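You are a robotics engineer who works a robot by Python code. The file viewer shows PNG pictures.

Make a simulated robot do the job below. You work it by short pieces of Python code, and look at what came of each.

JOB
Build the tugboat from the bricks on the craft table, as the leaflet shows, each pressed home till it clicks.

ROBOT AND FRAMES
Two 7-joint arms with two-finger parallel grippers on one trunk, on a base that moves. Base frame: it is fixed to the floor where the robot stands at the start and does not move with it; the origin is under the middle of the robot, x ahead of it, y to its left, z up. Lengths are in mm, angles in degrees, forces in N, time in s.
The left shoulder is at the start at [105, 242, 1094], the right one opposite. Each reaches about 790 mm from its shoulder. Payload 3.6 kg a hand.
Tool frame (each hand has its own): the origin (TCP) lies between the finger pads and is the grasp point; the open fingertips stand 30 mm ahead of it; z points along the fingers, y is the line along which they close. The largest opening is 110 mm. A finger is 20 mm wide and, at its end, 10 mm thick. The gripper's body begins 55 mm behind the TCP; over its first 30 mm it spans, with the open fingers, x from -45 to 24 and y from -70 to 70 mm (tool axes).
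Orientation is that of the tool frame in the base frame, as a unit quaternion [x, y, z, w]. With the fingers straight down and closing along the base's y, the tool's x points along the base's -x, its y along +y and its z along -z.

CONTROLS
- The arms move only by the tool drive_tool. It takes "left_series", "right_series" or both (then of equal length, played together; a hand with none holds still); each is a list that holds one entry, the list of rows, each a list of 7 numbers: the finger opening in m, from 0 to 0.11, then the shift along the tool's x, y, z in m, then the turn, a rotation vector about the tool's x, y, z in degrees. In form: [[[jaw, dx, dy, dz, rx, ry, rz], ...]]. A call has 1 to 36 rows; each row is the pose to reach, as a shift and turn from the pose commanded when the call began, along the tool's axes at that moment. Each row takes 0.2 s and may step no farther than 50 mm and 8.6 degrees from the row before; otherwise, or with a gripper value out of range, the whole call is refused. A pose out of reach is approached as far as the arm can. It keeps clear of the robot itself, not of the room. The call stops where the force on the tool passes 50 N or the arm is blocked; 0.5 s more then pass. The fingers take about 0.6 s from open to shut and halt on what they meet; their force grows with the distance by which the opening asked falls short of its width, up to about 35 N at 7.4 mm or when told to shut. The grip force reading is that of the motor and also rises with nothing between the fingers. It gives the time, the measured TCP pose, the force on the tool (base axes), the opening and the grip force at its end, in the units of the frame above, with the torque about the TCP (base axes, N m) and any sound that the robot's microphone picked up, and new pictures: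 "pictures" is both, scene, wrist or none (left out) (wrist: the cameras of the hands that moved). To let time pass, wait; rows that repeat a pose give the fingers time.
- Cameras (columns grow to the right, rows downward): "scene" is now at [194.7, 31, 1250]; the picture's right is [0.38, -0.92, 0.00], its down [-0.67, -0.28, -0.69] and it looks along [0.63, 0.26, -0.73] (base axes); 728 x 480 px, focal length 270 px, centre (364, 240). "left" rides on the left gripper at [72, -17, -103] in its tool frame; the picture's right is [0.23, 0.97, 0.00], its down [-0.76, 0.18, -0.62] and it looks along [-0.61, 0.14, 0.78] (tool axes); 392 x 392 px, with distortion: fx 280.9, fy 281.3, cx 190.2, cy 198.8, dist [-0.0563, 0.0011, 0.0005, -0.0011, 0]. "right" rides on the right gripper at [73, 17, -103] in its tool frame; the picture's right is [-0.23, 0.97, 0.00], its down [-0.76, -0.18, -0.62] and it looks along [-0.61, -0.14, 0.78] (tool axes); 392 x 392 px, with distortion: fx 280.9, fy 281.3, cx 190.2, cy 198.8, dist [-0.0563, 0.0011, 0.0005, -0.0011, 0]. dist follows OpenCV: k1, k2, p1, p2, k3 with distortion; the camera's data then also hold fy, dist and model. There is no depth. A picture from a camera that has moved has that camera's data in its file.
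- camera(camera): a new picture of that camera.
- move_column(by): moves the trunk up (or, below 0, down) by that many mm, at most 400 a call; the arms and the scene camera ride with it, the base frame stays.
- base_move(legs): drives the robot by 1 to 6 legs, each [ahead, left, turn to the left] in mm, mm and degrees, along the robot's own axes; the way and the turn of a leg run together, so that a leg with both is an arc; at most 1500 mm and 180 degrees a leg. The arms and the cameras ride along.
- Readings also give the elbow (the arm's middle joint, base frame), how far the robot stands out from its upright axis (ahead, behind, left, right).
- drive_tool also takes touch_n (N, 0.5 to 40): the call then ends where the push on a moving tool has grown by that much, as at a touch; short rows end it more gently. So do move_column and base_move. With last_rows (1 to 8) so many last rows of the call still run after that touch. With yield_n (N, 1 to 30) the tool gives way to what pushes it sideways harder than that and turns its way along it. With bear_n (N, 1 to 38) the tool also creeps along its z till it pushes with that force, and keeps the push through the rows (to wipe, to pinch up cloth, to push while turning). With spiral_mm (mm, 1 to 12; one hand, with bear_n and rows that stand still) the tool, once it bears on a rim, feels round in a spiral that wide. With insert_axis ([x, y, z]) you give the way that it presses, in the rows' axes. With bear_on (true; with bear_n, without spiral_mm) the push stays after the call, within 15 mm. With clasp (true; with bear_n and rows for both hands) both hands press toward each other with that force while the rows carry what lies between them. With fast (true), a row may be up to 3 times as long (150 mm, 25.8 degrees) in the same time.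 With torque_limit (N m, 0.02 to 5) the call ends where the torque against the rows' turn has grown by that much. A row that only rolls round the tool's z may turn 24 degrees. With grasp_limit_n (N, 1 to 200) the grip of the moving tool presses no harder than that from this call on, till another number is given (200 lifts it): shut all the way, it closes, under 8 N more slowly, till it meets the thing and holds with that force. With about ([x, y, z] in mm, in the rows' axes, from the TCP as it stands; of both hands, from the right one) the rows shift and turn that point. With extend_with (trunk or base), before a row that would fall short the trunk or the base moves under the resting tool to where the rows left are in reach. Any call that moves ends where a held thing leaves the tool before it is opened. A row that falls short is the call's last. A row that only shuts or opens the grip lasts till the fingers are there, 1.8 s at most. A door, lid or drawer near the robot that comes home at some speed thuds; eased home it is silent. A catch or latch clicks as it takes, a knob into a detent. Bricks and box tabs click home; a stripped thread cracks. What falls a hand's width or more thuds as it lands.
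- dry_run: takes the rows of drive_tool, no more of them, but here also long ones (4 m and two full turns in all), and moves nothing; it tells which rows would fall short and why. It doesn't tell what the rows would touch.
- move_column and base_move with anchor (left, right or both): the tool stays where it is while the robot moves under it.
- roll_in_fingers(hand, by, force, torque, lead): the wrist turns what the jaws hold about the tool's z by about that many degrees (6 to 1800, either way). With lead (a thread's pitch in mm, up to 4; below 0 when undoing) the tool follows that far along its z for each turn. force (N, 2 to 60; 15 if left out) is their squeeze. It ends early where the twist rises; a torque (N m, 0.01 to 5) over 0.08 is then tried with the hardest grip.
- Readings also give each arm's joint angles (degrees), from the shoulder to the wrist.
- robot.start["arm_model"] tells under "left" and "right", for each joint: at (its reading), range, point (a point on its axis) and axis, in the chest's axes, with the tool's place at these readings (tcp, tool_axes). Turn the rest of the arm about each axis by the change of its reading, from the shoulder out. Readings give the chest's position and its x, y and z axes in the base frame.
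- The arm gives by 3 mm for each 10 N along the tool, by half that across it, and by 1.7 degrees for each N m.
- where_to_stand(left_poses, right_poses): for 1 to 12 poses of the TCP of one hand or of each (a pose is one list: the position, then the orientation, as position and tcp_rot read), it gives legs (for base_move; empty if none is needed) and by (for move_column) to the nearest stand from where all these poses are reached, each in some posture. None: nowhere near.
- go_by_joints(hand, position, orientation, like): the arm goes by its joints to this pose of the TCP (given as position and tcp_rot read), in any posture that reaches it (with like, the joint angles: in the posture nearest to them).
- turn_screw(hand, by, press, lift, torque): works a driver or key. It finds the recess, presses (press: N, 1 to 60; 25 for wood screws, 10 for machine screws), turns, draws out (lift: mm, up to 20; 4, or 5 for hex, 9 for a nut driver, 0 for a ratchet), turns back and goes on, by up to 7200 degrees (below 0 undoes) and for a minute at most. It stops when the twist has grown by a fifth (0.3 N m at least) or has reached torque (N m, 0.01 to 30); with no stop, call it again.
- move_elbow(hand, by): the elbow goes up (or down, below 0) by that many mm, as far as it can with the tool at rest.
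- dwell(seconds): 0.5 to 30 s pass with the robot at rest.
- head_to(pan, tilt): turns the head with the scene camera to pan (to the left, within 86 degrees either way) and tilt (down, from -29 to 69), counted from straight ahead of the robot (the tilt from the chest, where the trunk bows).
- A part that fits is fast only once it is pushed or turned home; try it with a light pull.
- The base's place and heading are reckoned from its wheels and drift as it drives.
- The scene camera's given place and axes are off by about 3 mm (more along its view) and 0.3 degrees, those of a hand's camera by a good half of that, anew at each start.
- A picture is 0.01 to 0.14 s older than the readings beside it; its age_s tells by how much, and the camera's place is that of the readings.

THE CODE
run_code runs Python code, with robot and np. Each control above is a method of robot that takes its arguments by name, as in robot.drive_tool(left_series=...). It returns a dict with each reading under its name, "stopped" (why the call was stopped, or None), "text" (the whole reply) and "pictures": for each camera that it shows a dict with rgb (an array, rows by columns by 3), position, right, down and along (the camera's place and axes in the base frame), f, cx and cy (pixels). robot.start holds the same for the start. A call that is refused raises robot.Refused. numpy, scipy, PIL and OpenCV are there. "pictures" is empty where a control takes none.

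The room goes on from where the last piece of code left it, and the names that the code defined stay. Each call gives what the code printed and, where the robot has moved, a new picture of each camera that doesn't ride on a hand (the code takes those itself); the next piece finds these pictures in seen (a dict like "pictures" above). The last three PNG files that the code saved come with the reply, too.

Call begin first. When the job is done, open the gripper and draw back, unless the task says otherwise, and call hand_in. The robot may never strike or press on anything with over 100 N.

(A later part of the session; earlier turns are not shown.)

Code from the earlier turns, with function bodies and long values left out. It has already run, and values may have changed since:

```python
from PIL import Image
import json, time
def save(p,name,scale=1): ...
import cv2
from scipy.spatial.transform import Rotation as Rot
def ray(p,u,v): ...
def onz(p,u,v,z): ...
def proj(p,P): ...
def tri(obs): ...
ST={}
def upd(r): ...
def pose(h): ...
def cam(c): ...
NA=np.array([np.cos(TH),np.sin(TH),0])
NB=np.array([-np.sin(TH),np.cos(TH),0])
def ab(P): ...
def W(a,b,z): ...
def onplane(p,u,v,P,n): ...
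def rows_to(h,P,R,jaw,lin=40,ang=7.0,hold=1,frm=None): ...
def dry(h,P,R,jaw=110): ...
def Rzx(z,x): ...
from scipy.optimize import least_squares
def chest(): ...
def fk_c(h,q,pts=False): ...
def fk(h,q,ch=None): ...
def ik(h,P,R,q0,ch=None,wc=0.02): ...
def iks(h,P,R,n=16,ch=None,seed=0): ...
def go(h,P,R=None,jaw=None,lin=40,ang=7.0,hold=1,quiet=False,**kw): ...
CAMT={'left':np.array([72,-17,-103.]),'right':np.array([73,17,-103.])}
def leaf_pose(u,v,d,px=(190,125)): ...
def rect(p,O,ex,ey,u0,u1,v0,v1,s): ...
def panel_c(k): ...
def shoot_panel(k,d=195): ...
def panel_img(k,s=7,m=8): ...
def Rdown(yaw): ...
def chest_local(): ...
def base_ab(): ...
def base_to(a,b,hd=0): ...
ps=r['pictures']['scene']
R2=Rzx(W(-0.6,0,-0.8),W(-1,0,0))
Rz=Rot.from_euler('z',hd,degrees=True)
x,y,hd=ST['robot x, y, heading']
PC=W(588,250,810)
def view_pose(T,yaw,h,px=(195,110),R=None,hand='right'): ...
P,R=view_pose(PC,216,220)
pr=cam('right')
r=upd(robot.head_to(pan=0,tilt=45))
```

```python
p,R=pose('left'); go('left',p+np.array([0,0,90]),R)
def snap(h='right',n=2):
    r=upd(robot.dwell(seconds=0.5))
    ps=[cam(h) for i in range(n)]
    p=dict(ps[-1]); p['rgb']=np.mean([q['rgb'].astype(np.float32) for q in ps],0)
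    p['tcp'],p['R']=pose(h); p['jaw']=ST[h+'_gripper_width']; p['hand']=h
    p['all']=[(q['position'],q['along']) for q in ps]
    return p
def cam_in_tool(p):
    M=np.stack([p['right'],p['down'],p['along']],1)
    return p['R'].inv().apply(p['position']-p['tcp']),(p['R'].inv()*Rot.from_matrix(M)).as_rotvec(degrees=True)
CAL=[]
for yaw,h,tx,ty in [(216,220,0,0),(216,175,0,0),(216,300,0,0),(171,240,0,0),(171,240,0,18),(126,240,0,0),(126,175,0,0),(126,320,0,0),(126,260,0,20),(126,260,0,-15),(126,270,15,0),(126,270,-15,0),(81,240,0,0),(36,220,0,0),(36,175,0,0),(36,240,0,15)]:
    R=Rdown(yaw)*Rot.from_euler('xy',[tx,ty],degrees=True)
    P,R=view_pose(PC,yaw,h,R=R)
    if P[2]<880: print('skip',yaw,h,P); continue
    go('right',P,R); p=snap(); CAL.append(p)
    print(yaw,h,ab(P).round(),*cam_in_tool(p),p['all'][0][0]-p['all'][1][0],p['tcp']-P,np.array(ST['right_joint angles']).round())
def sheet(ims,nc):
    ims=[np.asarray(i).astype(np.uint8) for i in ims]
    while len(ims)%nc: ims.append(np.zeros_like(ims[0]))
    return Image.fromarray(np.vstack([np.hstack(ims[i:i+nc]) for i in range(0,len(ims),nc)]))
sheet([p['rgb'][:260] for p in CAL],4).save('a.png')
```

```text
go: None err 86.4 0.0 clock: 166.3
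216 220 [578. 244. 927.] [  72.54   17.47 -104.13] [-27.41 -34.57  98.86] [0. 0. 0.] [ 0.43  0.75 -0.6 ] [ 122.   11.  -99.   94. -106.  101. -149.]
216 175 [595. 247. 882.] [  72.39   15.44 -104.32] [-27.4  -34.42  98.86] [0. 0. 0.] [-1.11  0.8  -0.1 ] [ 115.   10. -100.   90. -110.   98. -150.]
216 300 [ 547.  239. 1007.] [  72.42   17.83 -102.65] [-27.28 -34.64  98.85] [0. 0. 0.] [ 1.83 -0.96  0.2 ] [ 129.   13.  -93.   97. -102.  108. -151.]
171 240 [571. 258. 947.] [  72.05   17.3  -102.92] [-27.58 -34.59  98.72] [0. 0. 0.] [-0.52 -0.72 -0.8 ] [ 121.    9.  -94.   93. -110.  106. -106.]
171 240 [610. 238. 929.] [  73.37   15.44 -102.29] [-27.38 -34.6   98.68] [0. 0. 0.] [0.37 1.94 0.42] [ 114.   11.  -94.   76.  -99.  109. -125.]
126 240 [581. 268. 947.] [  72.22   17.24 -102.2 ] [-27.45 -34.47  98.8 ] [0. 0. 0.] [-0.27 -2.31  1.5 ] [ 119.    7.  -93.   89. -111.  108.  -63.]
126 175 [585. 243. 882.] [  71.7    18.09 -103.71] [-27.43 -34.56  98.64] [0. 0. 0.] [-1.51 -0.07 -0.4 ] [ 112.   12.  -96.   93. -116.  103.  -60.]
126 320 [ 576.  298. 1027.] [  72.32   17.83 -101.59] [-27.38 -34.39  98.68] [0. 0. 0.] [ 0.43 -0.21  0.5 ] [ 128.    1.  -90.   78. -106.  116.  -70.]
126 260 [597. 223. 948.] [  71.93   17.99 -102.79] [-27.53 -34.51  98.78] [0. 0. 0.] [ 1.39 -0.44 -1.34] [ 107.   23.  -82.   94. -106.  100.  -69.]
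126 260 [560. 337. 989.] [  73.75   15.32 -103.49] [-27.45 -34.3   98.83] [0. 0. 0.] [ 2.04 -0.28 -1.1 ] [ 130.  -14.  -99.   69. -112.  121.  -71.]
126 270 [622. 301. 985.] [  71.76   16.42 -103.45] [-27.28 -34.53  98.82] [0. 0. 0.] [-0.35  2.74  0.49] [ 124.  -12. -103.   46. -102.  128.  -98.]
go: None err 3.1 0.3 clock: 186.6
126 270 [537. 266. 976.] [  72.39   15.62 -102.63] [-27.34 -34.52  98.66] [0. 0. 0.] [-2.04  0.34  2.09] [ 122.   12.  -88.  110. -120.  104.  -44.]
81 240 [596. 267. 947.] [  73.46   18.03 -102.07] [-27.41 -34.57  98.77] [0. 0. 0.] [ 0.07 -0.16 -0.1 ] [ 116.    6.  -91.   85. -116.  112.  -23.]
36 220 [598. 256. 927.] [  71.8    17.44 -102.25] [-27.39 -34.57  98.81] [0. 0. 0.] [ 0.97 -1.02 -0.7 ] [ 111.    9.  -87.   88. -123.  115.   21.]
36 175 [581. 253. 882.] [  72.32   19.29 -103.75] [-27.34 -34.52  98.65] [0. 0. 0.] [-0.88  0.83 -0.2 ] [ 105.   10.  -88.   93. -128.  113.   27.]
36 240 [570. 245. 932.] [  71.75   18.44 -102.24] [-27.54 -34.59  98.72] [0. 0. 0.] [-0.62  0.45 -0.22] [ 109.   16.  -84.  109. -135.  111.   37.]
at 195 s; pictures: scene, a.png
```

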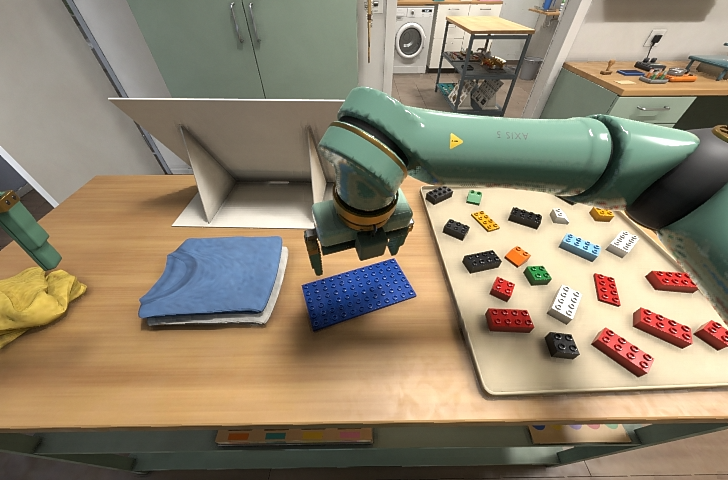

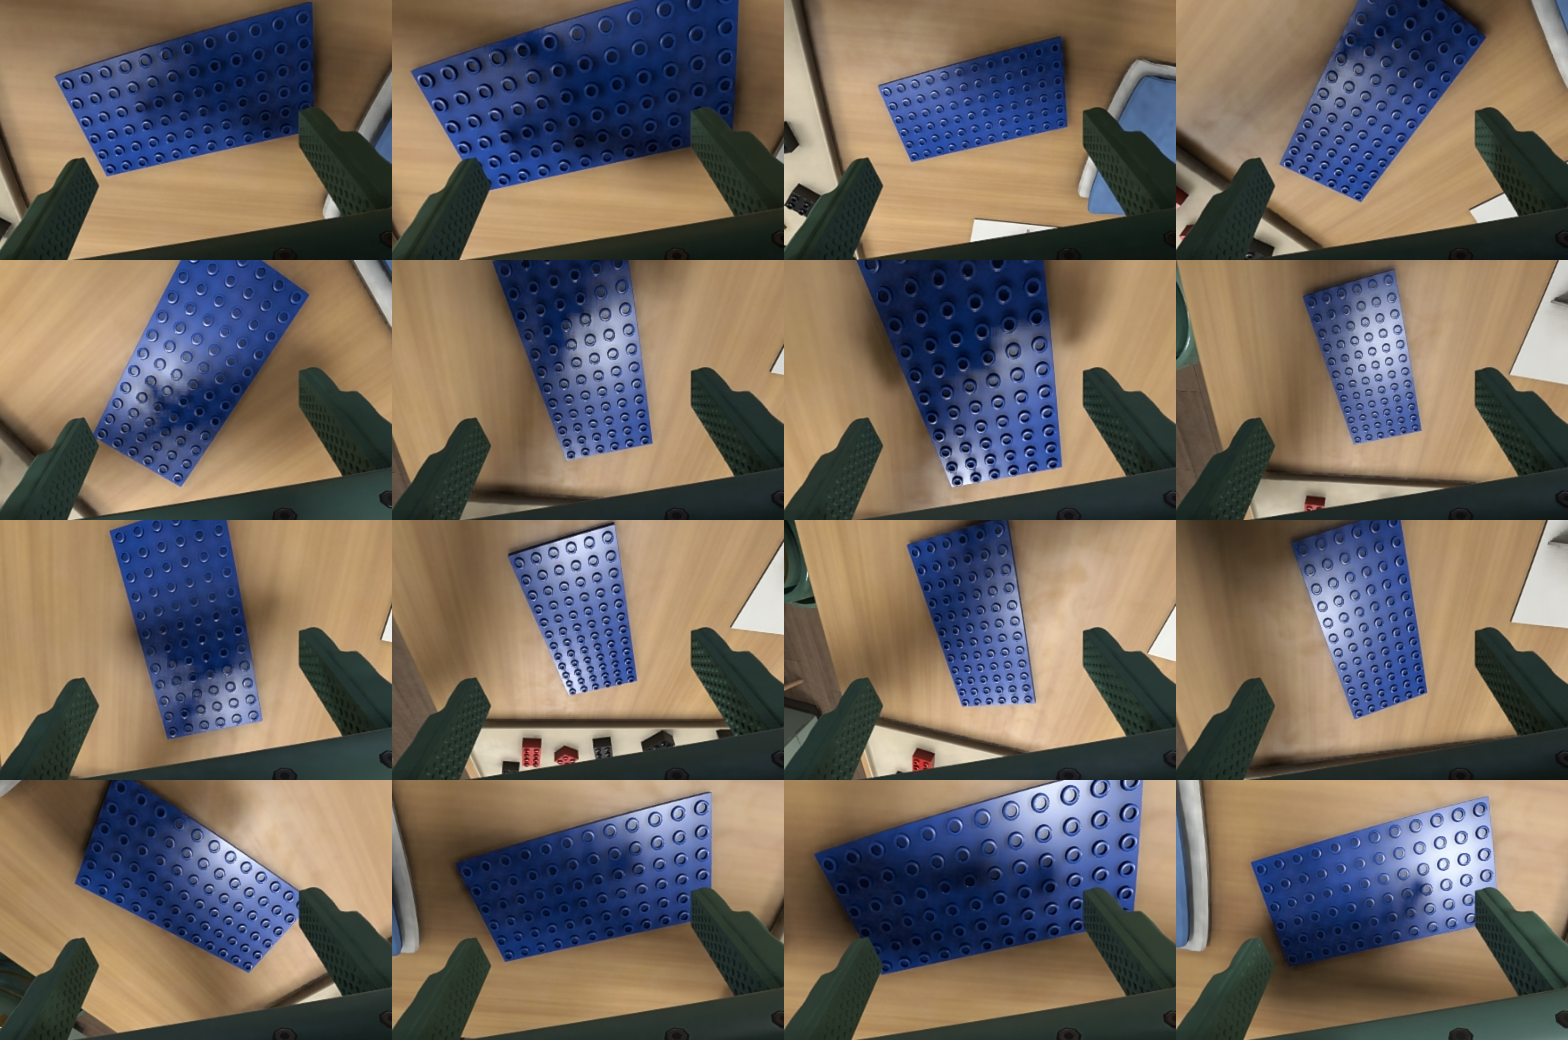

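```python
from scipy import ndimage as ndi
KR=dict(f=280.9,fy=281.3,cx=190.2,cy=198.8,dist=np.array([-0.0563,0.0011,0.0005,-0.0011,0]))
def pj(X):
    x=X[:,0]/X[:,2];y=X[:,1]/X[:,2];k1,k2,p1,p2,k3=KR['dist'];r2=x*x+y*y;s=1+k1*r2+k2*r2*r2
    return np.stack([KR['f']*(x*s+2*p1*x*y+p2*(r2+2*x*x))+KR['cx'],KR['fy']*(y*s+p1*(r2+2*y*y)+2*p2*x*y)+KR['cy']],1)
def T4(R,t):
    T=np.eye(4);T[:3,:3]=R.as_matrix() if isinstance(R,Rot) else R;T[:3,3]=t;return T
def Tv(v): return T4(cv2.Rodrigues(np.radians(np.array(v[3:6],float)))[0],v[:3])
def vT(T): return np.r_[T[:3,3],Rot.from_matrix(T[:3,:3]).as_rotvec(degrees=True)]
def Txy(x,y,z,yaw): return Tv([x,y,z,0,0,yaw])
def xyzyaw(T): return np.r_[T[:3,3],np.degrees(np.arctan2(T[1,0],T[0,0]))]
def ap(T,X): return X@T[:3,:3].T+T[:3,3]
inv=np.linalg.inv
def Tcam_rep(p):
    return T4(Rot.from_matrix(np.stack([p['right'],p['down'],p['along']],1)),p['position'])
def Ttool(p): return T4(p['R'],p['tcp'])
def seg(a,b,sp=1.5,m=1.5):
    a=np.array(a,float);b=np.array(b,float);L=np.linalg.norm(b-a);d=(b-a)/L
    n=max(2,int((L-2*m)/sp)+1);s=np.linspace(m,L-m,n)
    return a+s[:,None]*d,np.tile(d,(n,1))
def poly_planes(V):
    from scipy.spatial import ConvexHull
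    E=ConvexHull(V).equations;return np.unique(E.round(6),axis=0)
def occl(planes,C,X,eps=0.25):
    # is the segment from X to C cut by the convex body (shrunk by eps)?
    D=C-X;n=planes[:,:3];d=planes[:,3]+eps
    num=-(X@n.T+d);den=D@n.T
    with np.errstate(divide='ignore',invalid='ignore'): t=num/den
    tin=np.where(den<-1e-9,t,-np.inf).max(1);tout=np.where(den>1e-9,t,np.inf).min(1)
    par=((np.abs(den)<=1e-9)&(num<0)).any(1)
    return (np.maximum(tin,0)<np.minimum(tout,1))&~par
def hull_mask(Xc,grow=0):
    m=np.zeros((392,392),np.uint8);uv=pj(Xc);hp=cv2.convexHull(np.round(uv).astype(np.int32));cv2.fillConvexPoly(m,hp,1)
    return ndi.binary_dilation(m,iterations=grow) if grow else m>0
def boxV(x0,x1,y0,y1,z0,z1): return np.array([[x,y,z] for x in(x0,x1) for y in(y0,y1) for z in(z0,z1)],float)
TC=T4(Rot.from_rotvec([-27.41,-34.53,98.76],degrees=True),[72.4,17.2,-102.9])   # camera in tool
def grip_mask(jaw,grow=3):
    m=np.zeros((392,392),bool);Ti=inv(TC)
    for s in(-1,1):
        y0=s*jaw/2
        m|=hull_mask(ap(Ti,boxV(-10,10,y0,y0+s*10,5,30)))|hull_mask(ap(Ti,boxV(-11,11,y0,y0+s*16,-50,6)))
    v,u=np.mgrid[:392,:392];m|=v>(270-u*(270-208)/392)-1
    return ndi.binary_dilation(m,iterations=grow)
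def search(im,uv,nrm,k,sig=None):
    s=np.arange(-k-.5,k+.51,0.25);Q=uv[:,None,:]+s[None,:,None]*nrm[:,None,:]
    tg=np.stack([-nrm[:,1],nrm[:,0]],1)
    pr=0
    for o in(-.7,0,.7):
        QQ=(Q+o*tg[:,None,:]).astype(np.float32)
        pr=pr+cv2.remap(im,QQ[...,0],QQ[...,1],cv2.INTER_CUBIC)/3
    if pr.ndim==2: pr=pr[...,None]
    g=np.linalg.norm(pr[:,4:]-pr[:,:-4],axis=2);s=s[2:-2]
    w=g*np.exp(-s**2/(2*(sig or k)**2))
    loc=np.zeros_like(g,bool);loc[:,1:-1]=(g[:,1:-1]>=g[:,:-2])&(g[:,1:-1]>=g[:,2:])
    i=np.argmax(w*loc,1);i=np.clip(i,1,len(s)-2);r=np.arange(len(i))
    a,b,c=g[r,i-1],g[r,i],g[r,i+1];den=a-2*b+c
    off=s[i]+0.25*np.clip(np.where(np.abs(den)>1e-6,0.5*(a-c)/np.where(np.abs(den)>1e-6,den,1),0),-1,1)
    return off,b*loc[r,i]
def box_sil(L,Wd,H,C):
    # silhouette edges of a box (centre origin, z from -H to 0) seen from C
    P=[];D=[]
    vis={('x',1):C[0]>L/2,('x',-1):C[0]<-L/2,('y',1):C[1]>Wd/2,('y',-1):C[1]<-Wd/2}
    for s in(-1,1):
        z=-H if vis[('x',s)] else 0;a,b=seg([s*L/2,-Wd/2,z],[s*L/2,Wd/2,z],m=3);P.append(a);D.append(b)
        z=-H if vis[('y',s)] else 0;a,b=seg([-L/2,s*Wd/2,z],[L/2,s*Wd/2,z],m=3);P.append(a);D.append(b)
    return np.vstack(P),np.vstack(D)
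def measure(im,mask,Tco,X,D,k,thr=4):
    Xc=ap(Tco,X);uv=pj(Xc);t=pj(ap(Tco,X+D*0.3))-uv;t/=np.linalg.norm(t,axis=1,keepdims=True)+1e-9;n=np.stack([-t[:,1],t[:,0]],1)
    ok=(uv>3).all(1)&(uv<388).all(1)&(Xc[:,2]>20)
    ok[ok]=~mask[uv[ok,1].round().astype(int),uv[ok,0].round().astype(int)]
    idx=np.where(ok)[0]
    if len(idx)==0: return idx,uv[idx],n[idx],np.zeros(0)
    off,g=search(im,uv[idx],n[idx],k);good=g>thr;idx=idx[good]
    return idx,uv[idx]+off[good,None]*n[idx],n[idx],g[good]
def prep(p): return cv2.GaussianBlur(np.asarray(p['rgb'],np.float32),(0,0),0.5)
def fit_plate6(p,Tco,L=192,Wd=96,H=6.4):
    im=prep(p);mask=grip_mask(p['jaw'])
    for k in(10,6,3,2,2):
        X,D=box_sil(L,Wd,H,inv(Tco)[:3,3]);idx,q,n,g=measure(im,mask,Tco,X,D,k,10)
        f=lambda v:((pj(ap(Tco@Tv(v),X[idx]))-q)*n).sum(1)
        s=least_squares(f,np.zeros(6),loss='soft_l1',f_scale=0.4);Tco=Tco@Tv(s.x)
    return Tco,np.sqrt(np.mean(s.fun**2)),(X[idx],q,n)
TP=Txy(*W(588,250,810),16.3+111.3)
FIT=[]
for p in CAL:
    Tco,rms,ob=fit_plate6(p,inv(Ttool(p)@TC)@TP);FIT.append((Tco,ob))
    A=Ttool(p)@TC@Tco;B=Tcam_rep(p)@Tco
    print(round(rms,2),len(ob[0]),xyzyaw(A),A[:2,2]*57.3,'|',xyzyaw(B),B[:2,2]*57.3)
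```

```text
0.43 346 [492.16 400.12 806.48 127.26] [0.52 0.29] | [491.96 400.2  807.72 127.16] [0.51 0.27]
0.62 221 [494.07 399.78 806.77 129.62] [ 4.64 -1.28] | [494.79 398.41 808.09 129.56] [ 4.75 -1.32]
0.1 372 [492.16 400.77 807.28 127.16] [0.62 0.31] | [492.06 400.51 807.01 127.03] [0.58 0.41]
0.28 316 [491.43 402.17 806.42 126.9 ] [0.19 0.82] | [492.46 402.37 806.66 126.94] [0.04 0.79]
0.19 305 [492.34 403.72 808.19 127.  ] [-0.59 -0.28] | [491.05 401.89 807.92 127.07] [-0.6  -0.21]
0.38 295 [492.61 403.36 808.08 127.12] [-1.01 -0.67] | [492.94 403.43 807.35 127.1 ] [-1.07 -0.72]
0.37 269 [492.25 403.4  806.87 127.17] [-0.63 -0.68] | [493.44 403.25 807.72 127.28] [-0.6  -0.63]
0.34 372 [493.88 401.38 806.16 127.26] [-0.2  -0.27] | [494.53 402.36 804.63 127.37] [-0.18 -0.37]
0.43 288 [492.35 406.13 808.31 127.2 ] [7.72 6.26] | [493.69 406.25 808.02 127.17] [7.62 6.27]
0.48 372 [495.52 400.99 805.08 127.32] [ 0.2  -0.54] | [493.67 402.   804.89 127.37] [ 0.12 -0.72]
0.45 355 [493.09 403.22 803.46 127.96] [-1.02  0.64] | [492.35 402.5  804.14 127.87] [-0.94  0.62]
0.26 340 [494.2  403.63 806.71 127.03] [-0.18  0.18] | [492.78 402.88 805.93 127.14] [-0.11  0.2 ]
0.34 329 [494.04 402.27 808.66 126.86] [-2.29 -2.24] | [494.88 403.12 807.87 126.84] [-2.27 -2.22]
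0.4 342 [495.78 401.27 807.34 126.69] [-0.74 -1.23] | [495.32 400.83 806.71 126.62] [-0.72 -1.23]
0.41 278 [495.3  402.32 807.12 126.89] [-0.78 -0.82] | [496.51 400.74 807.92 126.98] [-0.77 -0.91]
0.28 340 [495.27 402.03 807.53 126.99] [-0.25 -0.38] | [495.27 400.35 806.78 127.01] [-0.17 -0.29]
at 195 s; pictures: none, as the robot has not moved
```

```python
def joint_fit(use='tcp',x0=None,iters=3):
    # x: plate x,y,z,yaw; L,W,H,bias; mount 6; per view 6
    n=len(CAL);x=x0.copy() if x0 is not None else np.r_[493.5,402,807,127.1,192,96,6.4,0,np.zeros(6),np.zeros(6*n)]
    base=[(Ttool(p)@TC if use=='tcp' else Tcam_rep(p)) for p in CAL]
    ims=[prep(p) for p in CAL];mask=grip_mask(110)
    for it,k in enumerate((7,3,2)[-iters:]):
        OB=[]
        for i in range(n):
            Tco=inv(base[i]@Tv(x[8:14])@Tv(x[14+6*i:20+6*i]))@Txy(*x[:4])
            X,D=box_sil(x[4],x[5],x[6],inv(Tco)[:3,3]);idx,q,nn,g=measure(ims[i],mask,Tco,X,D,k,10)
            cen=pj(Tco[None,:3,3])[0];nn=nn*np.sign(((q-cen)*nn).sum(1))[:,None]
            OB.append((X[idx][::2]/x[4:7],q[::2],nn[::2]))
        def f(x,parts=False):
            r=[]
            for i in range(n):
                Tco=inv(base[i]@Tv(x[8:14])@Tv(x[14+6*i:20+6*i]))@Txy(*x[:4]);X,q,nn=OB[i]
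                r.append(((pj(ap(Tco,X*x[4:7]))-q)*nn).sum(1)+x[7])
            if parts: return r
            r=np.concatenate(r);r=np.sign(r)*np.sqrt(2*0.09*(np.sqrt(1+r*r/0.09)-1))
            pv=(x[14:].reshape(n,6)/[.8,.8,.8,.1,.1,.1]).ravel()
            return np.r_[r/0.5,pv,x[8:14]/[3,3,3,.4,.4,.4]]
        s=least_squares(f,x,max_nfev=15);x=s.x
    return x,f(x,True)
t0=time.time()
for use in('tcp','cam'):
    x,rs=joint_fit(use)
    print(use,x[:8],x[8:14],'rms',[round(float(np.sqrt(np.mean(r**2))),2) for r in rs]);print(x[14:].reshape(-1,6).std(0),time.time()-t0)
    if use=='tcp': xt=x
    else: xc=x
def rectT(p,Tco,x0,x1,y0,y1,z,s):
    U,V=np.meshgrid(np.arange(x0,x1,1/s),np.arange(y1,y0,-1/s))
    uv=pj(ap(Tco,np.stack([U.ravel(),V.ravel(),np.full(U.size,z)],1))).astype(np.float32)
    return np.clip(cv2.remap(np.asarray(p['rgb'],np.float32),uv[:,0].reshape(U.shape),uv[:,1].reshape(U.shape),cv2.INTER_CUBIC),0,255)
ims=[]
for i in(1,14):
    Tco=inv(Ttool(CAL[i])@TC@Tv(xt[8:14])@Tv(xt[14+6*i:20+6*i]))@Txy(*xt[:4])
    im=(255*(rectT(CAL[i],Tco,-100,100,-52,52,4.5,7)/255)**0.7).astype(np.uint8)
    for a in range(12):
        for b in range(6): cv2.circle(im,(int((a*16-88+100)*7),int((52-(b*16-40))*7)),2,(255,255,0),-1)
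    ims.append(im)
sheet(ims,1).save('a.png')
```

```text
tcp [493.62 401.08 808.94 127.14 189.23  94.12   2.33   0.36] [ 0.6   1.75  2.45 -0.06 -0.16 -0.1 ] rms [0.44, 0.37, 0.31, 0.3, 0.2, 0.49, 0.47, 0.39, 0.33, 0.58, 0.51, 0.26, 0.42, 0.4, 0.44, 0.32]
[0.55 0.48 0.58 0.05 0.09 0.07] 26.951982975006104
cam [493.74 400.59 807.4  127.29 187.87  93.3    2.49   0.47] [ 0.35  0.19  5.26 -0.15 -0.09 -0.21] rms [0.46, 0.37, 0.37, 0.3, 0.23, 0.46, 0.52, 0.5, 0.33, 0.55, 0.49, 0.3, 0.48, 0.42, 0.49, 0.29]
[0.41 0.37 0.54 0.06 0.07 0.07] 51.87346696853638
at 195 s; pictures: a.png
```

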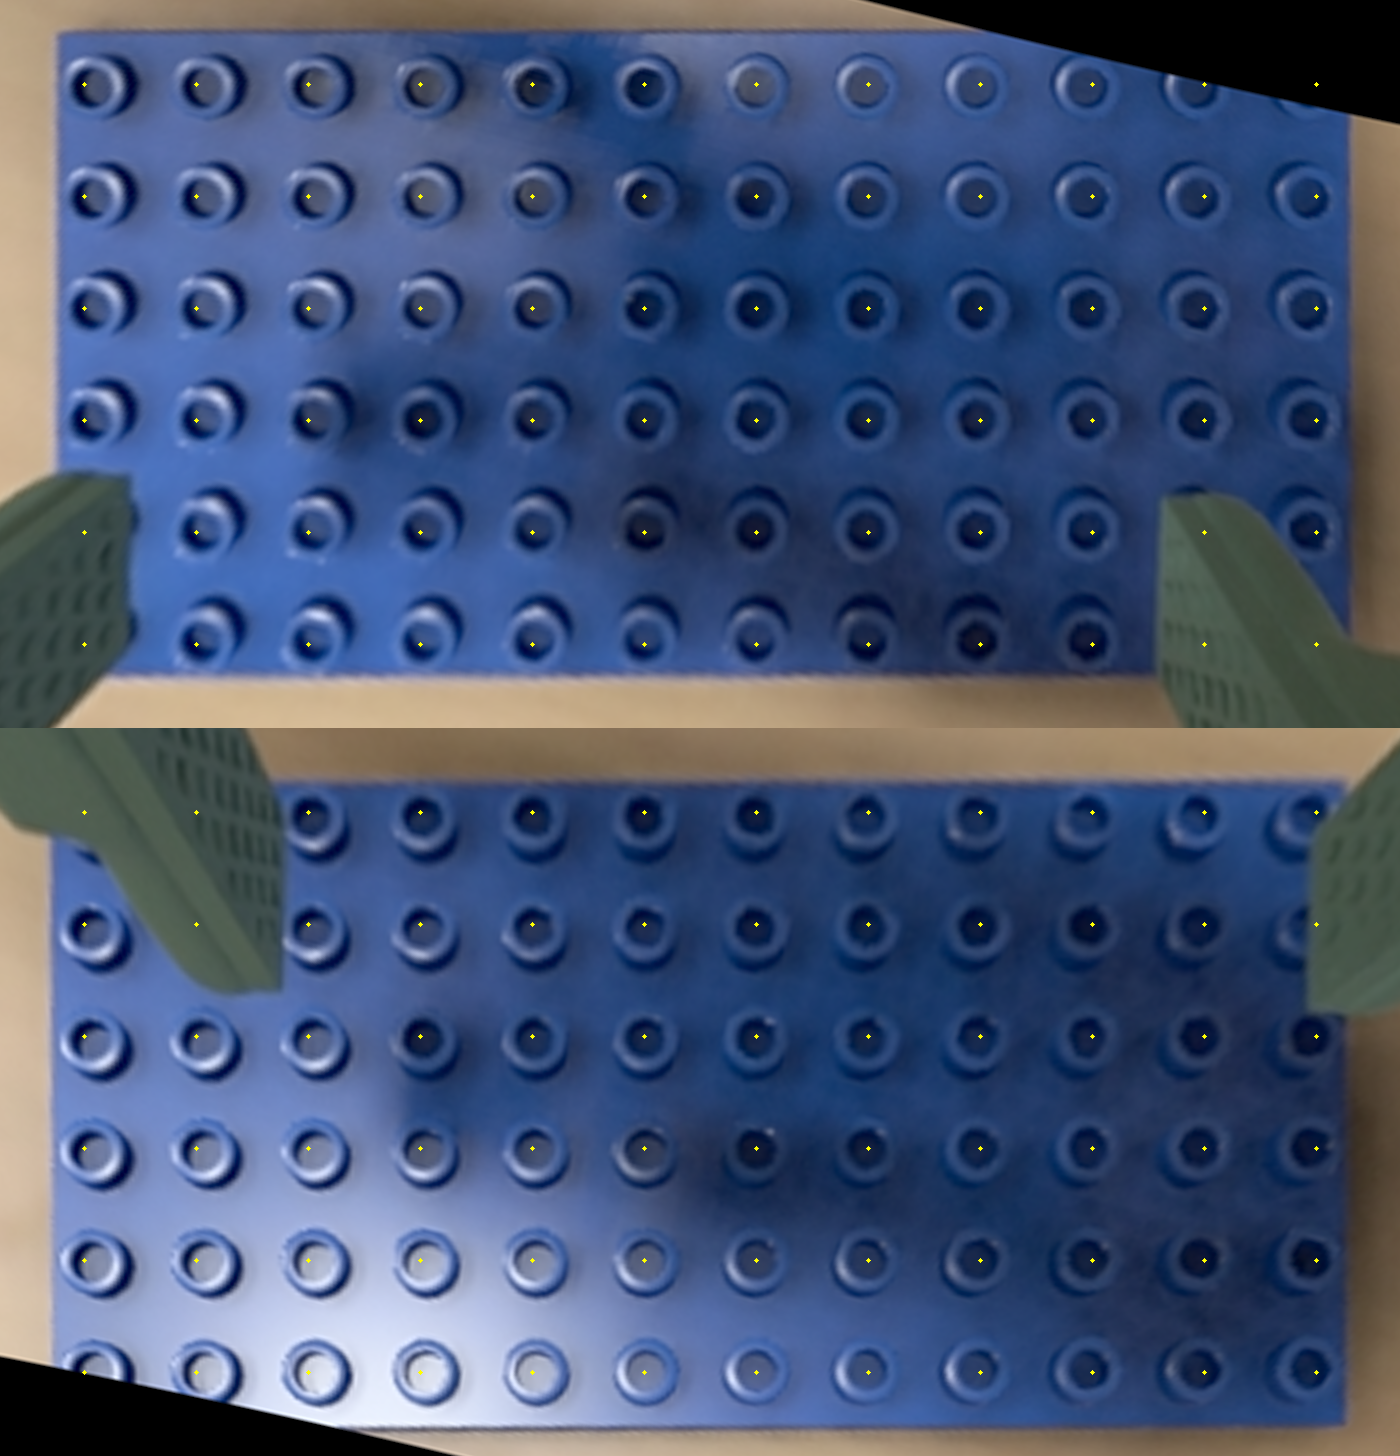

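```python
def zoom(p,u0,u1,v0,v1,s,pts=(),gam=0.7):
    im=np.asarray(p['rgb'],np.float32)[v0:v1,u0:u1]
    im=cv2.resize(im,None,fx=s,fy=s,interpolation=cv2.INTER_CUBIC);im=(255*(np.clip(im,0,255)/255)**gam).astype(np.uint8).copy()
    for uv,col in pts:
        for u,v in uv:
            if np.isfinite(u) and abs(u)<2000 and abs(v)<2000: cv2.circle(im,(int(round((u-u0+.5)*s-.5)),int(round((v-v0+.5)*s-.5))),1,col,-1)
    return im
ims=[]
for i in(0,9):
    p=CAL[i];x=xt
    Tco=inv(Ttool(p)@TC@Tv(x[8:14])@Tv(x[14+6*i:20+6*i]))@Txy(*x[:4])
    X,D=box_sil(x[4],x[5],x[6],inv(Tco)[:3,3]);idx,q,nn,g=measure(prep(p),grip_mask(110),Tco,X,D,2,10)
    ims.append(zoom(p,40,330,0,185,5,[(pj(ap(Tco,X)),(255,0,0)),(q,(0,255,0))]))
Image.fromarray(ims[0]).save('a.png');Image.fromarray(ims[1]).save('b.png')
print(CAL[9]['rgb'][0:16,200].round())
```

```text
[[170. 150. 130.]
 [168. 148. 127.]
 [164. 144. 124.]
 [158. 138. 118.]
 [146. 126. 108.]
 [129. 112.  97.]
 [103.  90.  80.]
 [ 77.  68.  64.]
 [ 43.  38.  41.]
 [ 18.  17.  28.]
 [ 70.  74.  92.]
 [204. 210. 234.]
 [208. 216. 242.]
 [194. 203. 230.]
 [190. 199. 228.]
 [190. 198. 226.]]
at 195 s; pictures: a.png, b.png
```

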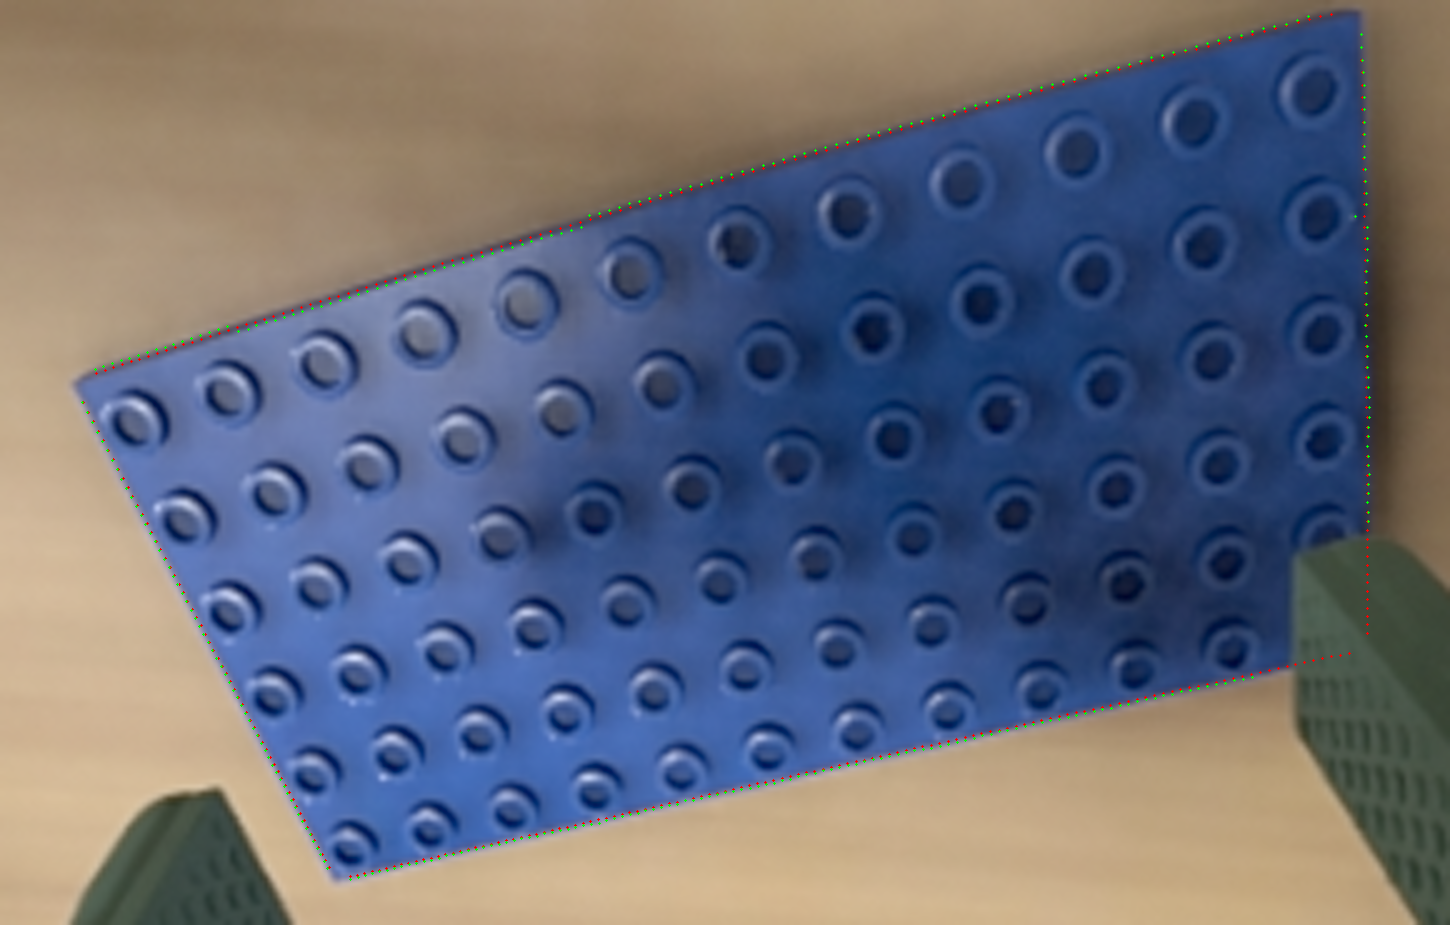

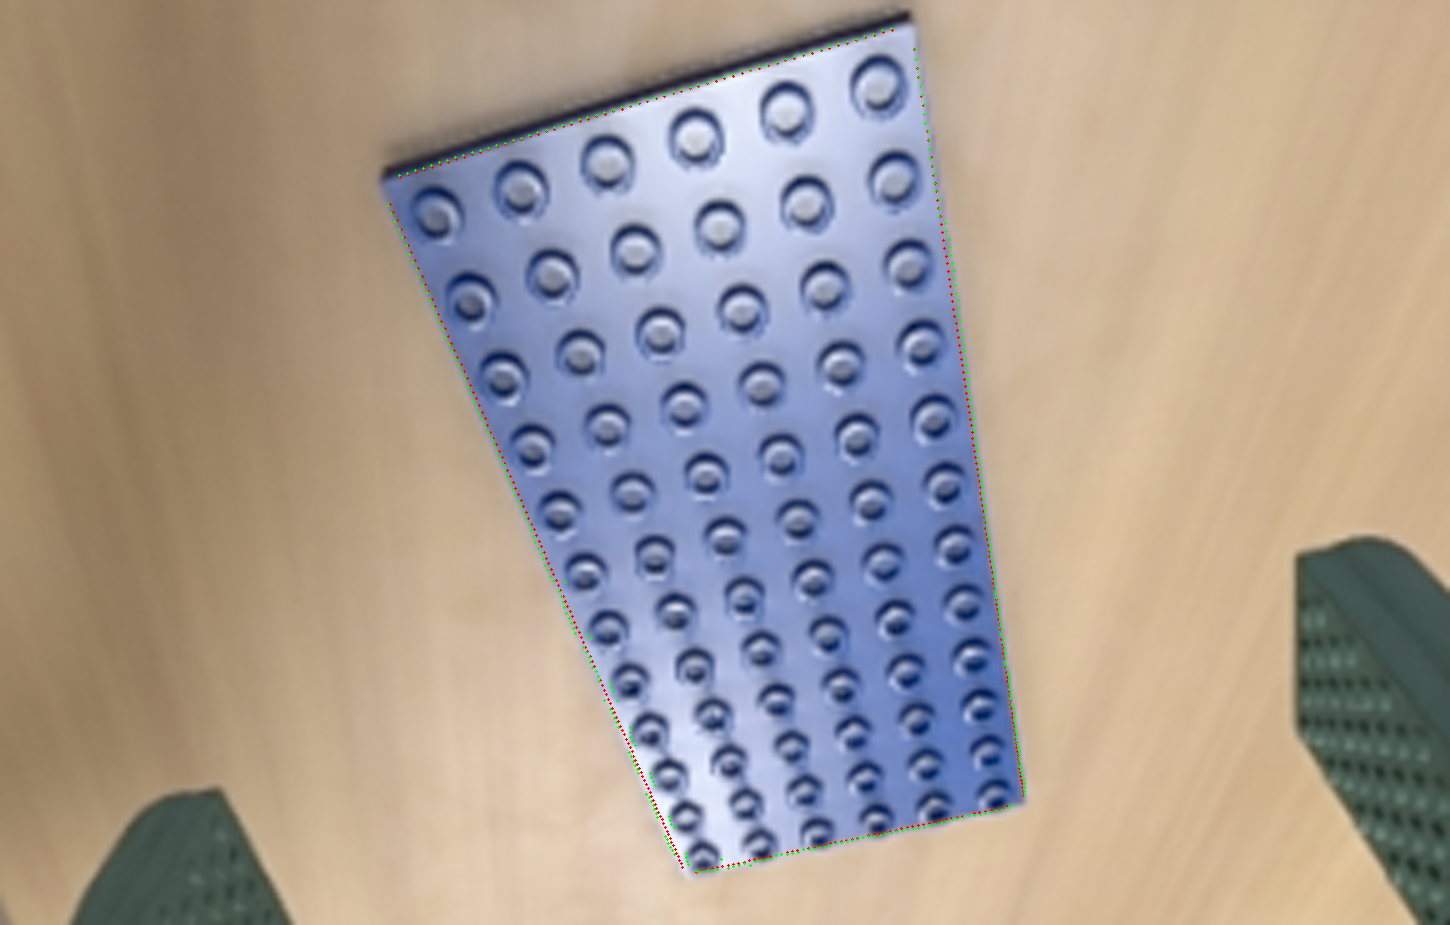

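```python
NA_=12
AN=np.arange(NA_)*2*np.pi/NA_+0.1
CI=np.stack([np.cos(AN),np.sin(AN),0*AN],1);TG=np.stack([-np.sin(AN),np.cos(AN),0*AN],1)
PG=np.array([[a-5.5,b-2.5,0] for a in range(12) for b in range(6)])
def plate_pts(pit,ri,ro,hs,gap=0.1):
    # returns X, D, kind
    G=PG*pit+[0,0,hs]
    Xi=(G[:,None]+CI*ri).reshape(-1,3);Xo=(G[:,None]+CI*ro).reshape(-1,3);D=np.tile(TG,(72,1))
    L,Wd=12*pit-2*gap,6*pit-2*gap;E=[];DE=[]
    t=np.linspace(-.96,.96,60)[:,None];t2=np.linspace(-.92,.92,30)[:,None]
    for s in(-1,1):
        E+=[np.array([s*L/2,0,0])+t2*[0,Wd/2,0],np.array([0,s*Wd/2,0])+t*[L/2,0,0]];DE+=[np.tile([0,s,0],(30,1)),np.tile([-s,0,0],(60,1))]
    return np.vstack([Xi,Xo]+E),np.vstack([D,D]+DE).astype(float),np.r_[np.zeros(len(Xi)),np.ones(len(Xi)),np.full(180,2)]
def plate_obs(im,mask,Tco,geo,k):
    X,D,kind=plate_pts(*geo);C=inv(Tco)[:3,3]
    out=np.cross(D,[0,0,1.]);v=C-X;fac=(out*v).sum(1)/np.linalg.norm(v,axis=1)
    use=np.where((kind<2)|((fac<0)&(fac>-0.5)))[0]
    idx,q,n,g=measure(im,mask,Tco,X[use],D[use],k,5)
    return use[idx],q,n,np.minimum(g,25)/25
def joint_fit2(x,use='tcp',ks=(1.5,1.25,1.0)):
    n=len(CAL);x=x.copy()
    base=[(Ttool(p)@TC if use=='tcp' else Tcam_rep(p)) for p in CAL]
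    ims=[prep(p) for p in CAL];mask=grip_mask(110)
    Tc=lambda x,i:inv(base[i]@Tv(x[9:15])@Tv(x[15+6*i:21+6*i]))@Txy(*x[:4])
    for k in ks:
        OB=[plate_obs(ims[i],mask,Tc(x,i),x[4:9],k) for i in range(n)]
        def fi(x,i,X):
            idx,q,nn,w=OB[i];return ((pj(ap(Tc(x,i),X[idx]))-q)*nn).sum(1)
        for it in range(3):
            H=np.zeros((len(x),len(x)));b=np.zeros(len(x));X0=plate_pts(*x[4:9])[0];rs=[]
            Xg={}
            for j in range(4,9):
                y=x.copy();y[j]+=1e-3;Xg[j]=plate_pts(*y[4:9])[0]
            for i in range(n):
                r=fi(x,i,X0);cols=list(range(15))+list(range(15+6*i,21+6*i));J=[]
                for j in cols:
                    y=x.copy();y[j]+=1e-3;J.append((fi(y,i,Xg.get(j,X0))-r)/1e-3)
                J=np.array(J).T;w=OB[i][3]/(1+(r/0.4)**2)/0.7**2
                H[np.ix_(cols,cols)]+=J.T@(J*w[:,None]);b[cols]+=J.T@(w*r);rs.append(np.median(np.abs(r)))
            sg=np.r_[np.full(9,1e4),3,3,3,.4,.4,.4,np.tile([.7,.7,.7,.1,.1,.1],n)];pw=1/sg**2;pw[:9]=1e-9
            x-=np.linalg.solve(H+np.diag(pw),b+pw*x*(np.arange(len(x))>=9))
    return x,rs,np.sqrt(np.diag(inv(H+np.diag(pw))))[:15]
for use,x0 in(('tcp',xt),('cam',xc)):
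    x=np.r_[x0[:4],15.8,2.9,4.7,4.3,0.2,x0[8:]]
    x,rs,sd=joint_fit2(x,use,ks=(2,1.5,1.25,1.25,1,1))
    print(use,x[:9],x[9:15],np.array(rs));print(sd);print(x[15:].reshape(-1,6).std(0))
    if use=='tcp': xt2=x
    else: xc2=x
print(np.c_[xt2[15:].reshape(-1,6),xc2[15:].reshape(-1,6)])
```

```text
tcp [494.05 401.26 808.12 127.29  15.98   2.83   4.55   4.74   0.1 ] [ 0.22  1.9   1.23 -0.05 -0.01 -0.16] [0.12 0.15 0.16 0.15 0.21 0.18 0.16 0.3  0.21 0.24 0.17 0.19 0.14 0.12 0.16 0.26]
[0.23 0.23 1.09 0.19 0.06 0.01 0.02 0.13 0.04 0.35 0.73 1.25 0.04 0.12 0.15]
[0.59 0.52 0.65 0.06 0.07 0.06]
cam [494.06 400.75 806.68 127.08  15.89   2.81   4.52   4.54   0.19] [ 0.6   0.43  4.12 -0.12 -0.18 -0.01] [0.12 0.15 0.15 0.15 0.2  0.18 0.15 0.29 0.21 0.24 0.17 0.19 0.13 0.12 0.17 0.19]
[0.23 0.23 1.09 0.19 0.06 0.01 0.02 0.13 0.04 0.35 0.73 1.25 0.04 0.11 0.15]
[0.37 0.51 0.56 0.05 0.05 0.05]
[[ 0.8   0.53 -0.33 -0.02 -0.07  0.05  0.23 -0.26  0.23  0.03 -0.02 -0.03]
 [-0.32  0.87 -0.38  0.03 -0.1   0.03  0.68 -0.19 -0.23  0.05 -0.06 -0.03]
 [ 0.5  -0.7   0.31 -0.04 -0.07  0.03  0.31 -0.84  0.15 -0.02 -0.02 -0.02]
 [ 0.37 -0.03  0.25 -0.07  0.09  0.01 -0.23 -0.56 -0.11  0.03  0.03  0.01]
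 [-1.17 -0.39  0.76  0.01 -0.05 -0.14  0.15  0.57  0.56 -0.01  0.05 -0.02]
 [ 0.14 -0.92  0.65  0.    0.03 -0.04 -0.17 -0.5   0.07 -0.01  0.03 -0.07]
 [ 0.68  0.71  0.05 -0.02  0.01 -0.06 -0.38  0.16  0.04  0.03 -0.05  0.02]
 [ 0.16  0.34 -1.07 -0.03  0.02  0.1  -0.29  1.24 -1.46 -0.12 -0.04  0.07]
 [ 0.64  0.07  0.41  0.07 -0.01  0.02 -0.22  0.42  0.3   0.09 -0.08 -0.03]
 [-0.47 -0.08 -0.6  -0.05 -0.02  0.04  0.67  0.32  0.6  -0.1   0.01  0.07]
 [-0.97  0.3   0.08 -0.03 -0.11 -0.05  0.02 -0.11  0.41  0.02  0.01 -0.05]
 [-0.67  0.03  0.78  0.05  0.05 -0.03  0.35  0.16  0.52  0.03  0.1   0.09]
 [ 0.15 -0.88  0.36 -0.02 -0.04 -0.04 -0.03  0.36  0.4  -0.07 -0.   -0.06]
 [-0.28 -0.23  0.45 -0.03  0.02  0.01 -0.08 -0.18 -0.66  0.01  0.08 -0.02]
 [ 0.68  0.05 -0.03 -0.04  0.06 -0.   -0.72  0.07  0.33 -0.02  0.03  0.11]
 [-0.23  0.44 -1.64  0.16  0.18  0.08 -0.25 -0.64 -0.93  0.05 -0.08 -0.05]]
at 195 s; pictures: none, as the robot has not moved
```

```python
TC0=TC.copy()
TC=TC0@Tv(xt2[9:15]+[0,0,0,0,0,0])
CORR=Tv(np.mean([vT(inv(Tcam_rep(p))@Ttool(p)@TC) for p in CAL],0)); print(vT(TC),vT(CORR))
def Tcam(p):
    A=Ttool(p)@TC;B=Tcam_rep(p)@CORR
    return A@Tv(vT(inv(A)@B)*0.55)
TP=Txy(*xt2[:4]); RI,RO,HS=2.83,4.57,4.6
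# finger check
ims=[]
Ti=inv(TC);pts=[]
for s in(-1,1):
    y0=s*55
    for a,b in[([10,y0,30],[-10,y0,30]),([10,y0,30],[10,y0,-30]),([-10,y0,30],[-10,y0,-30]),([10,y0,30],[10,y0+10*s,30])]:
        pts.append(pj(ap(Ti,seg(a,b,1,0)[0])))
Image.fromarray(zoom(CAL[5],0,392,80,280,4,[(np.vstack(pts),(255,0,0))],0.5)).save('a.png')
go('right',W(560,150,1020),Rdown(150))
SUR=[]
for a,b,yaw in[(530,-30,196),(530,-250,196),(690,-250,196),(680,-30,196),(800,-30,196),(790,-230,196)]:
    P,R=view_pose(W(a,b,824),yaw,300,px=(195,115) if a<750 else (195,165))
    go('right',P,R);SUR.append(snap());print(ab(P).round(),np.array(ST['right_joint angles']).round())
sheet([p['rgb'][:260] for p in SUR],3).save('b.png')
```

```text
[  70.15   16.91 -103.13  -27.38  -34.61   98.6 ] [ 0.22  1.89  1.22 -0.06 -0.01 -0.16]
go: None err 4.1 0.5 clock: 200.2
[ 483.  -25. 1021.] [ 143.   64. -101.  129. -104.  120. -155.]
go: None err 143.8 0.2 clock: 201.9
[ 483. -245. 1021.] [ 168.   73. -129.  125. -107.  122. -173.]
go: None err 213.0 0.7 clock: 203.0
[ 643. -245. 1021.] [ 170.   72. -132.  125. -106.  120. -172.]
[ 633.  -25. 1021.] [ 143.   44. -116.   94. -100.  109. -171.]
go: None err 43.8 0.5 clock: 206.5
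[ 690.  -11. 1021.] [ 149.   38. -128.   89.  -88.  100. -172.]
go: None err 188.8 0.5 clock: 207.5
[ 680. -211. 1021.] [ 149.   39. -129.   89.  -88.  100. -173.]
at 208 s; pictures: scene, a.png, b.png
```

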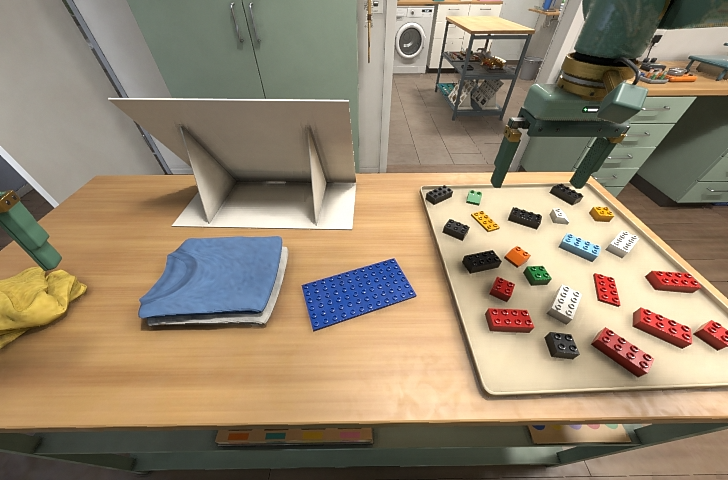

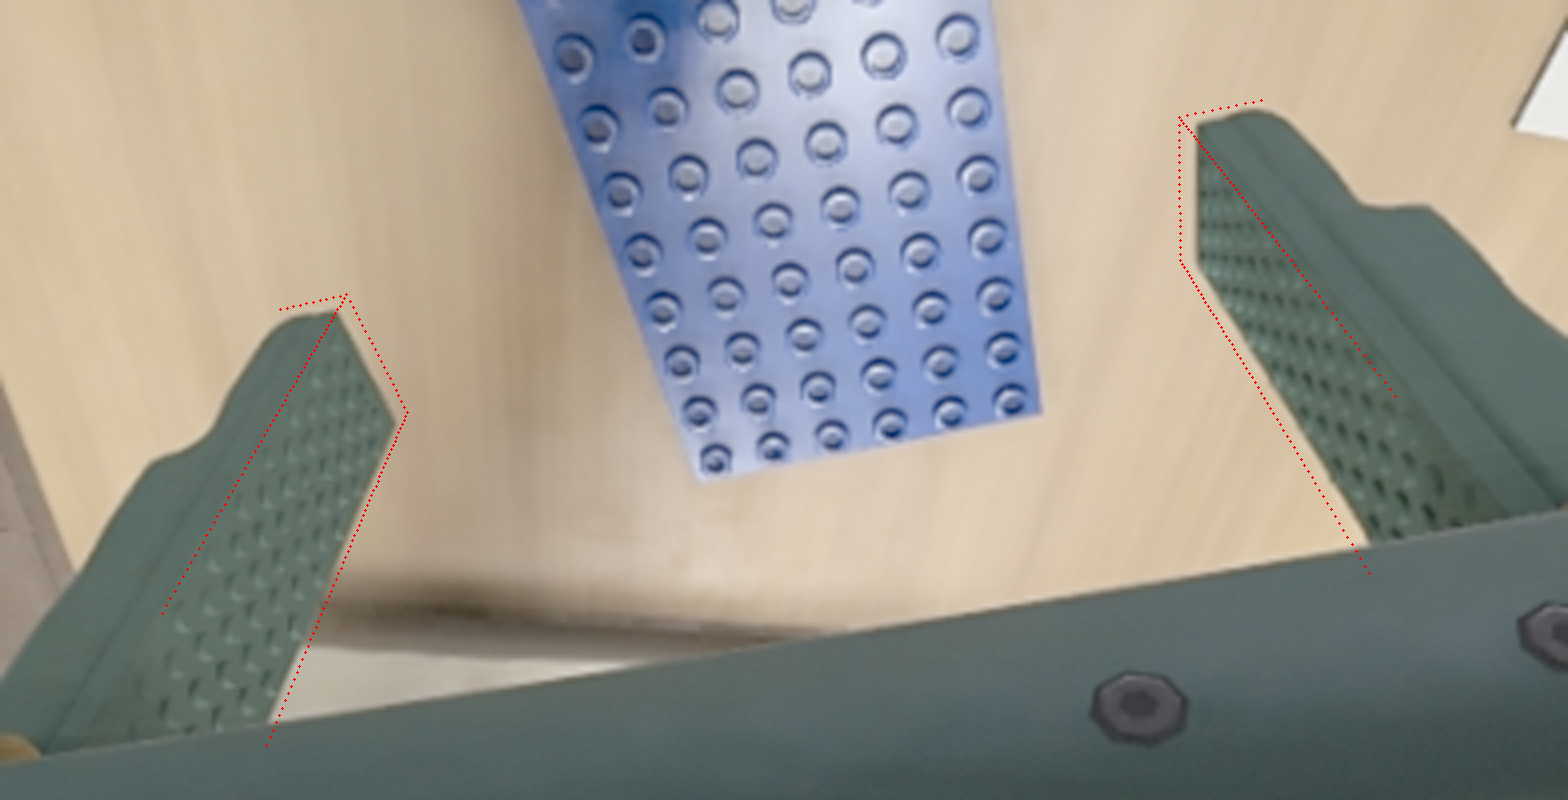

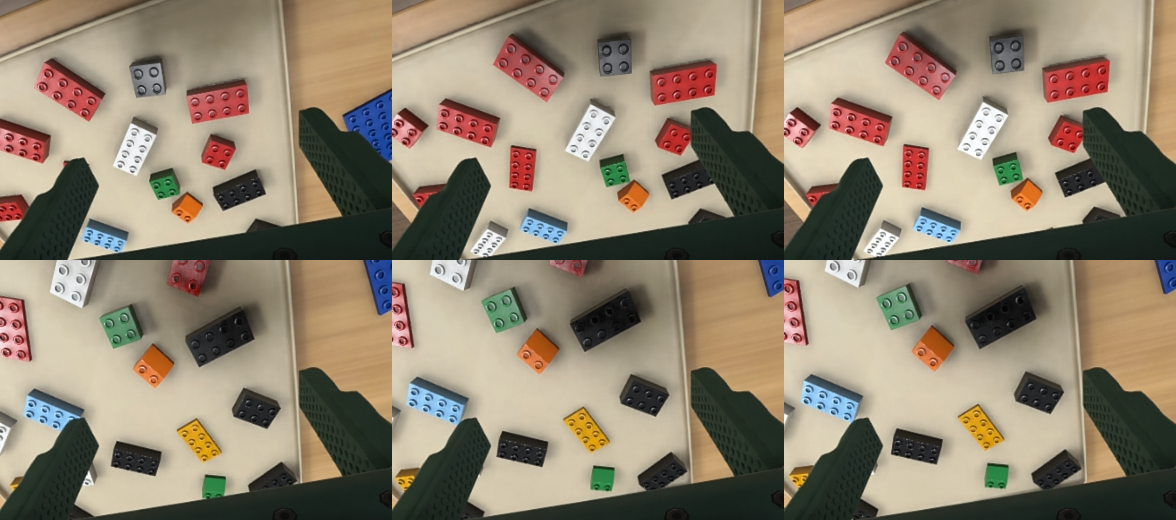

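```python
SUR=[SUR[0],SUR[1],SUR[3],SUR[4]]
go('right',W(620,-30,1000),Rdown(106))
for a,b,yaw,px in[(560,-250,106,(195,130)),(700,-270,130,(195,150)),(800,-230,150,(195,170))]:
    P,R=view_pose(W(a,b,824),yaw,270,px=px)
    go('right',P,R);SUR.append(snap());print(ab(P).round(),np.array(ST['right_joint angles']).round())
TAB=T4(np.stack([-NB,NA,[0,0,1]],1),[0,0,0])  # x=-b, y=a
def mosaic(views,z=824,s=2.4):
    x0,x1,y0,y1=-130,400,390,950
    U,V=np.meshgrid(np.arange(x0,x1,1/s),np.arange(y1,y0,-1/s));X=np.stack([U.ravel(),V.ravel(),np.full(U.size,z)],1)
    out=np.zeros(U.shape+(3,));best=np.full(U.shape,1e9)
    for p in views:
        Xc=ap(inv(Tcam(p))@TAB,X);uv=pj(Xc).astype(np.float32);m=(~grip_mask(p['jaw'],6)).astype(np.float32)
        u,v=uv[:,0].reshape(U.shape),uv[:,1].reshape(U.shape)
        ok=(cv2.remap(m,u,v,cv2.INTER_LINEAR)>.99)&((np.hypot(Xc[:,0],Xc[:,1])<1.1*Xc[:,2]).reshape(U.shape))
        d=np.linalg.norm(Xc,axis=1).reshape(U.shape);sel=ok&(d<best)
        out[sel]=cv2.remap(np.asarray(p['rgb'],np.float32),u,v,cv2.INTER_CUBIC)[sel];best[sel]=d[sel]
    out=(255*(np.clip(out,0,255)/255)**.8).astype(np.uint8)
    for a in range(400,951,50): cv2.putText(out,str(a),(0,int((y1-a)*s)),0,.5,(0,255,255),1);cv2.line(out,(0,int((y1-a)*s)),(15,int((y1-a)*s)),(0,255,255))
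    for b in range(-350,101,50): cv2.putText(out,str(b),(int((-b-x0)*s),25),0,.5,(0,255,255),1);cv2.line(out,(int((-b-x0)*s),0),(int((-b-x0)*s),12),(0,255,255))
    return out
Image.fromarray(mosaic(SUR)).save('a.png')
```

```text
[ 566. -199.  991.] [ 151.   73. -122.  101. -118.  123. -107.]
go: None err 3.4 0.3 clock: 214.1
[ 681. -198.  991.] [ 137.   53. -120.   70. -108.  113. -138.]
[ 744. -147.  991.] [ 131.   36. -119.   50. -103.  113. -162.]
at 216 s; pictures: scene, a.png
```

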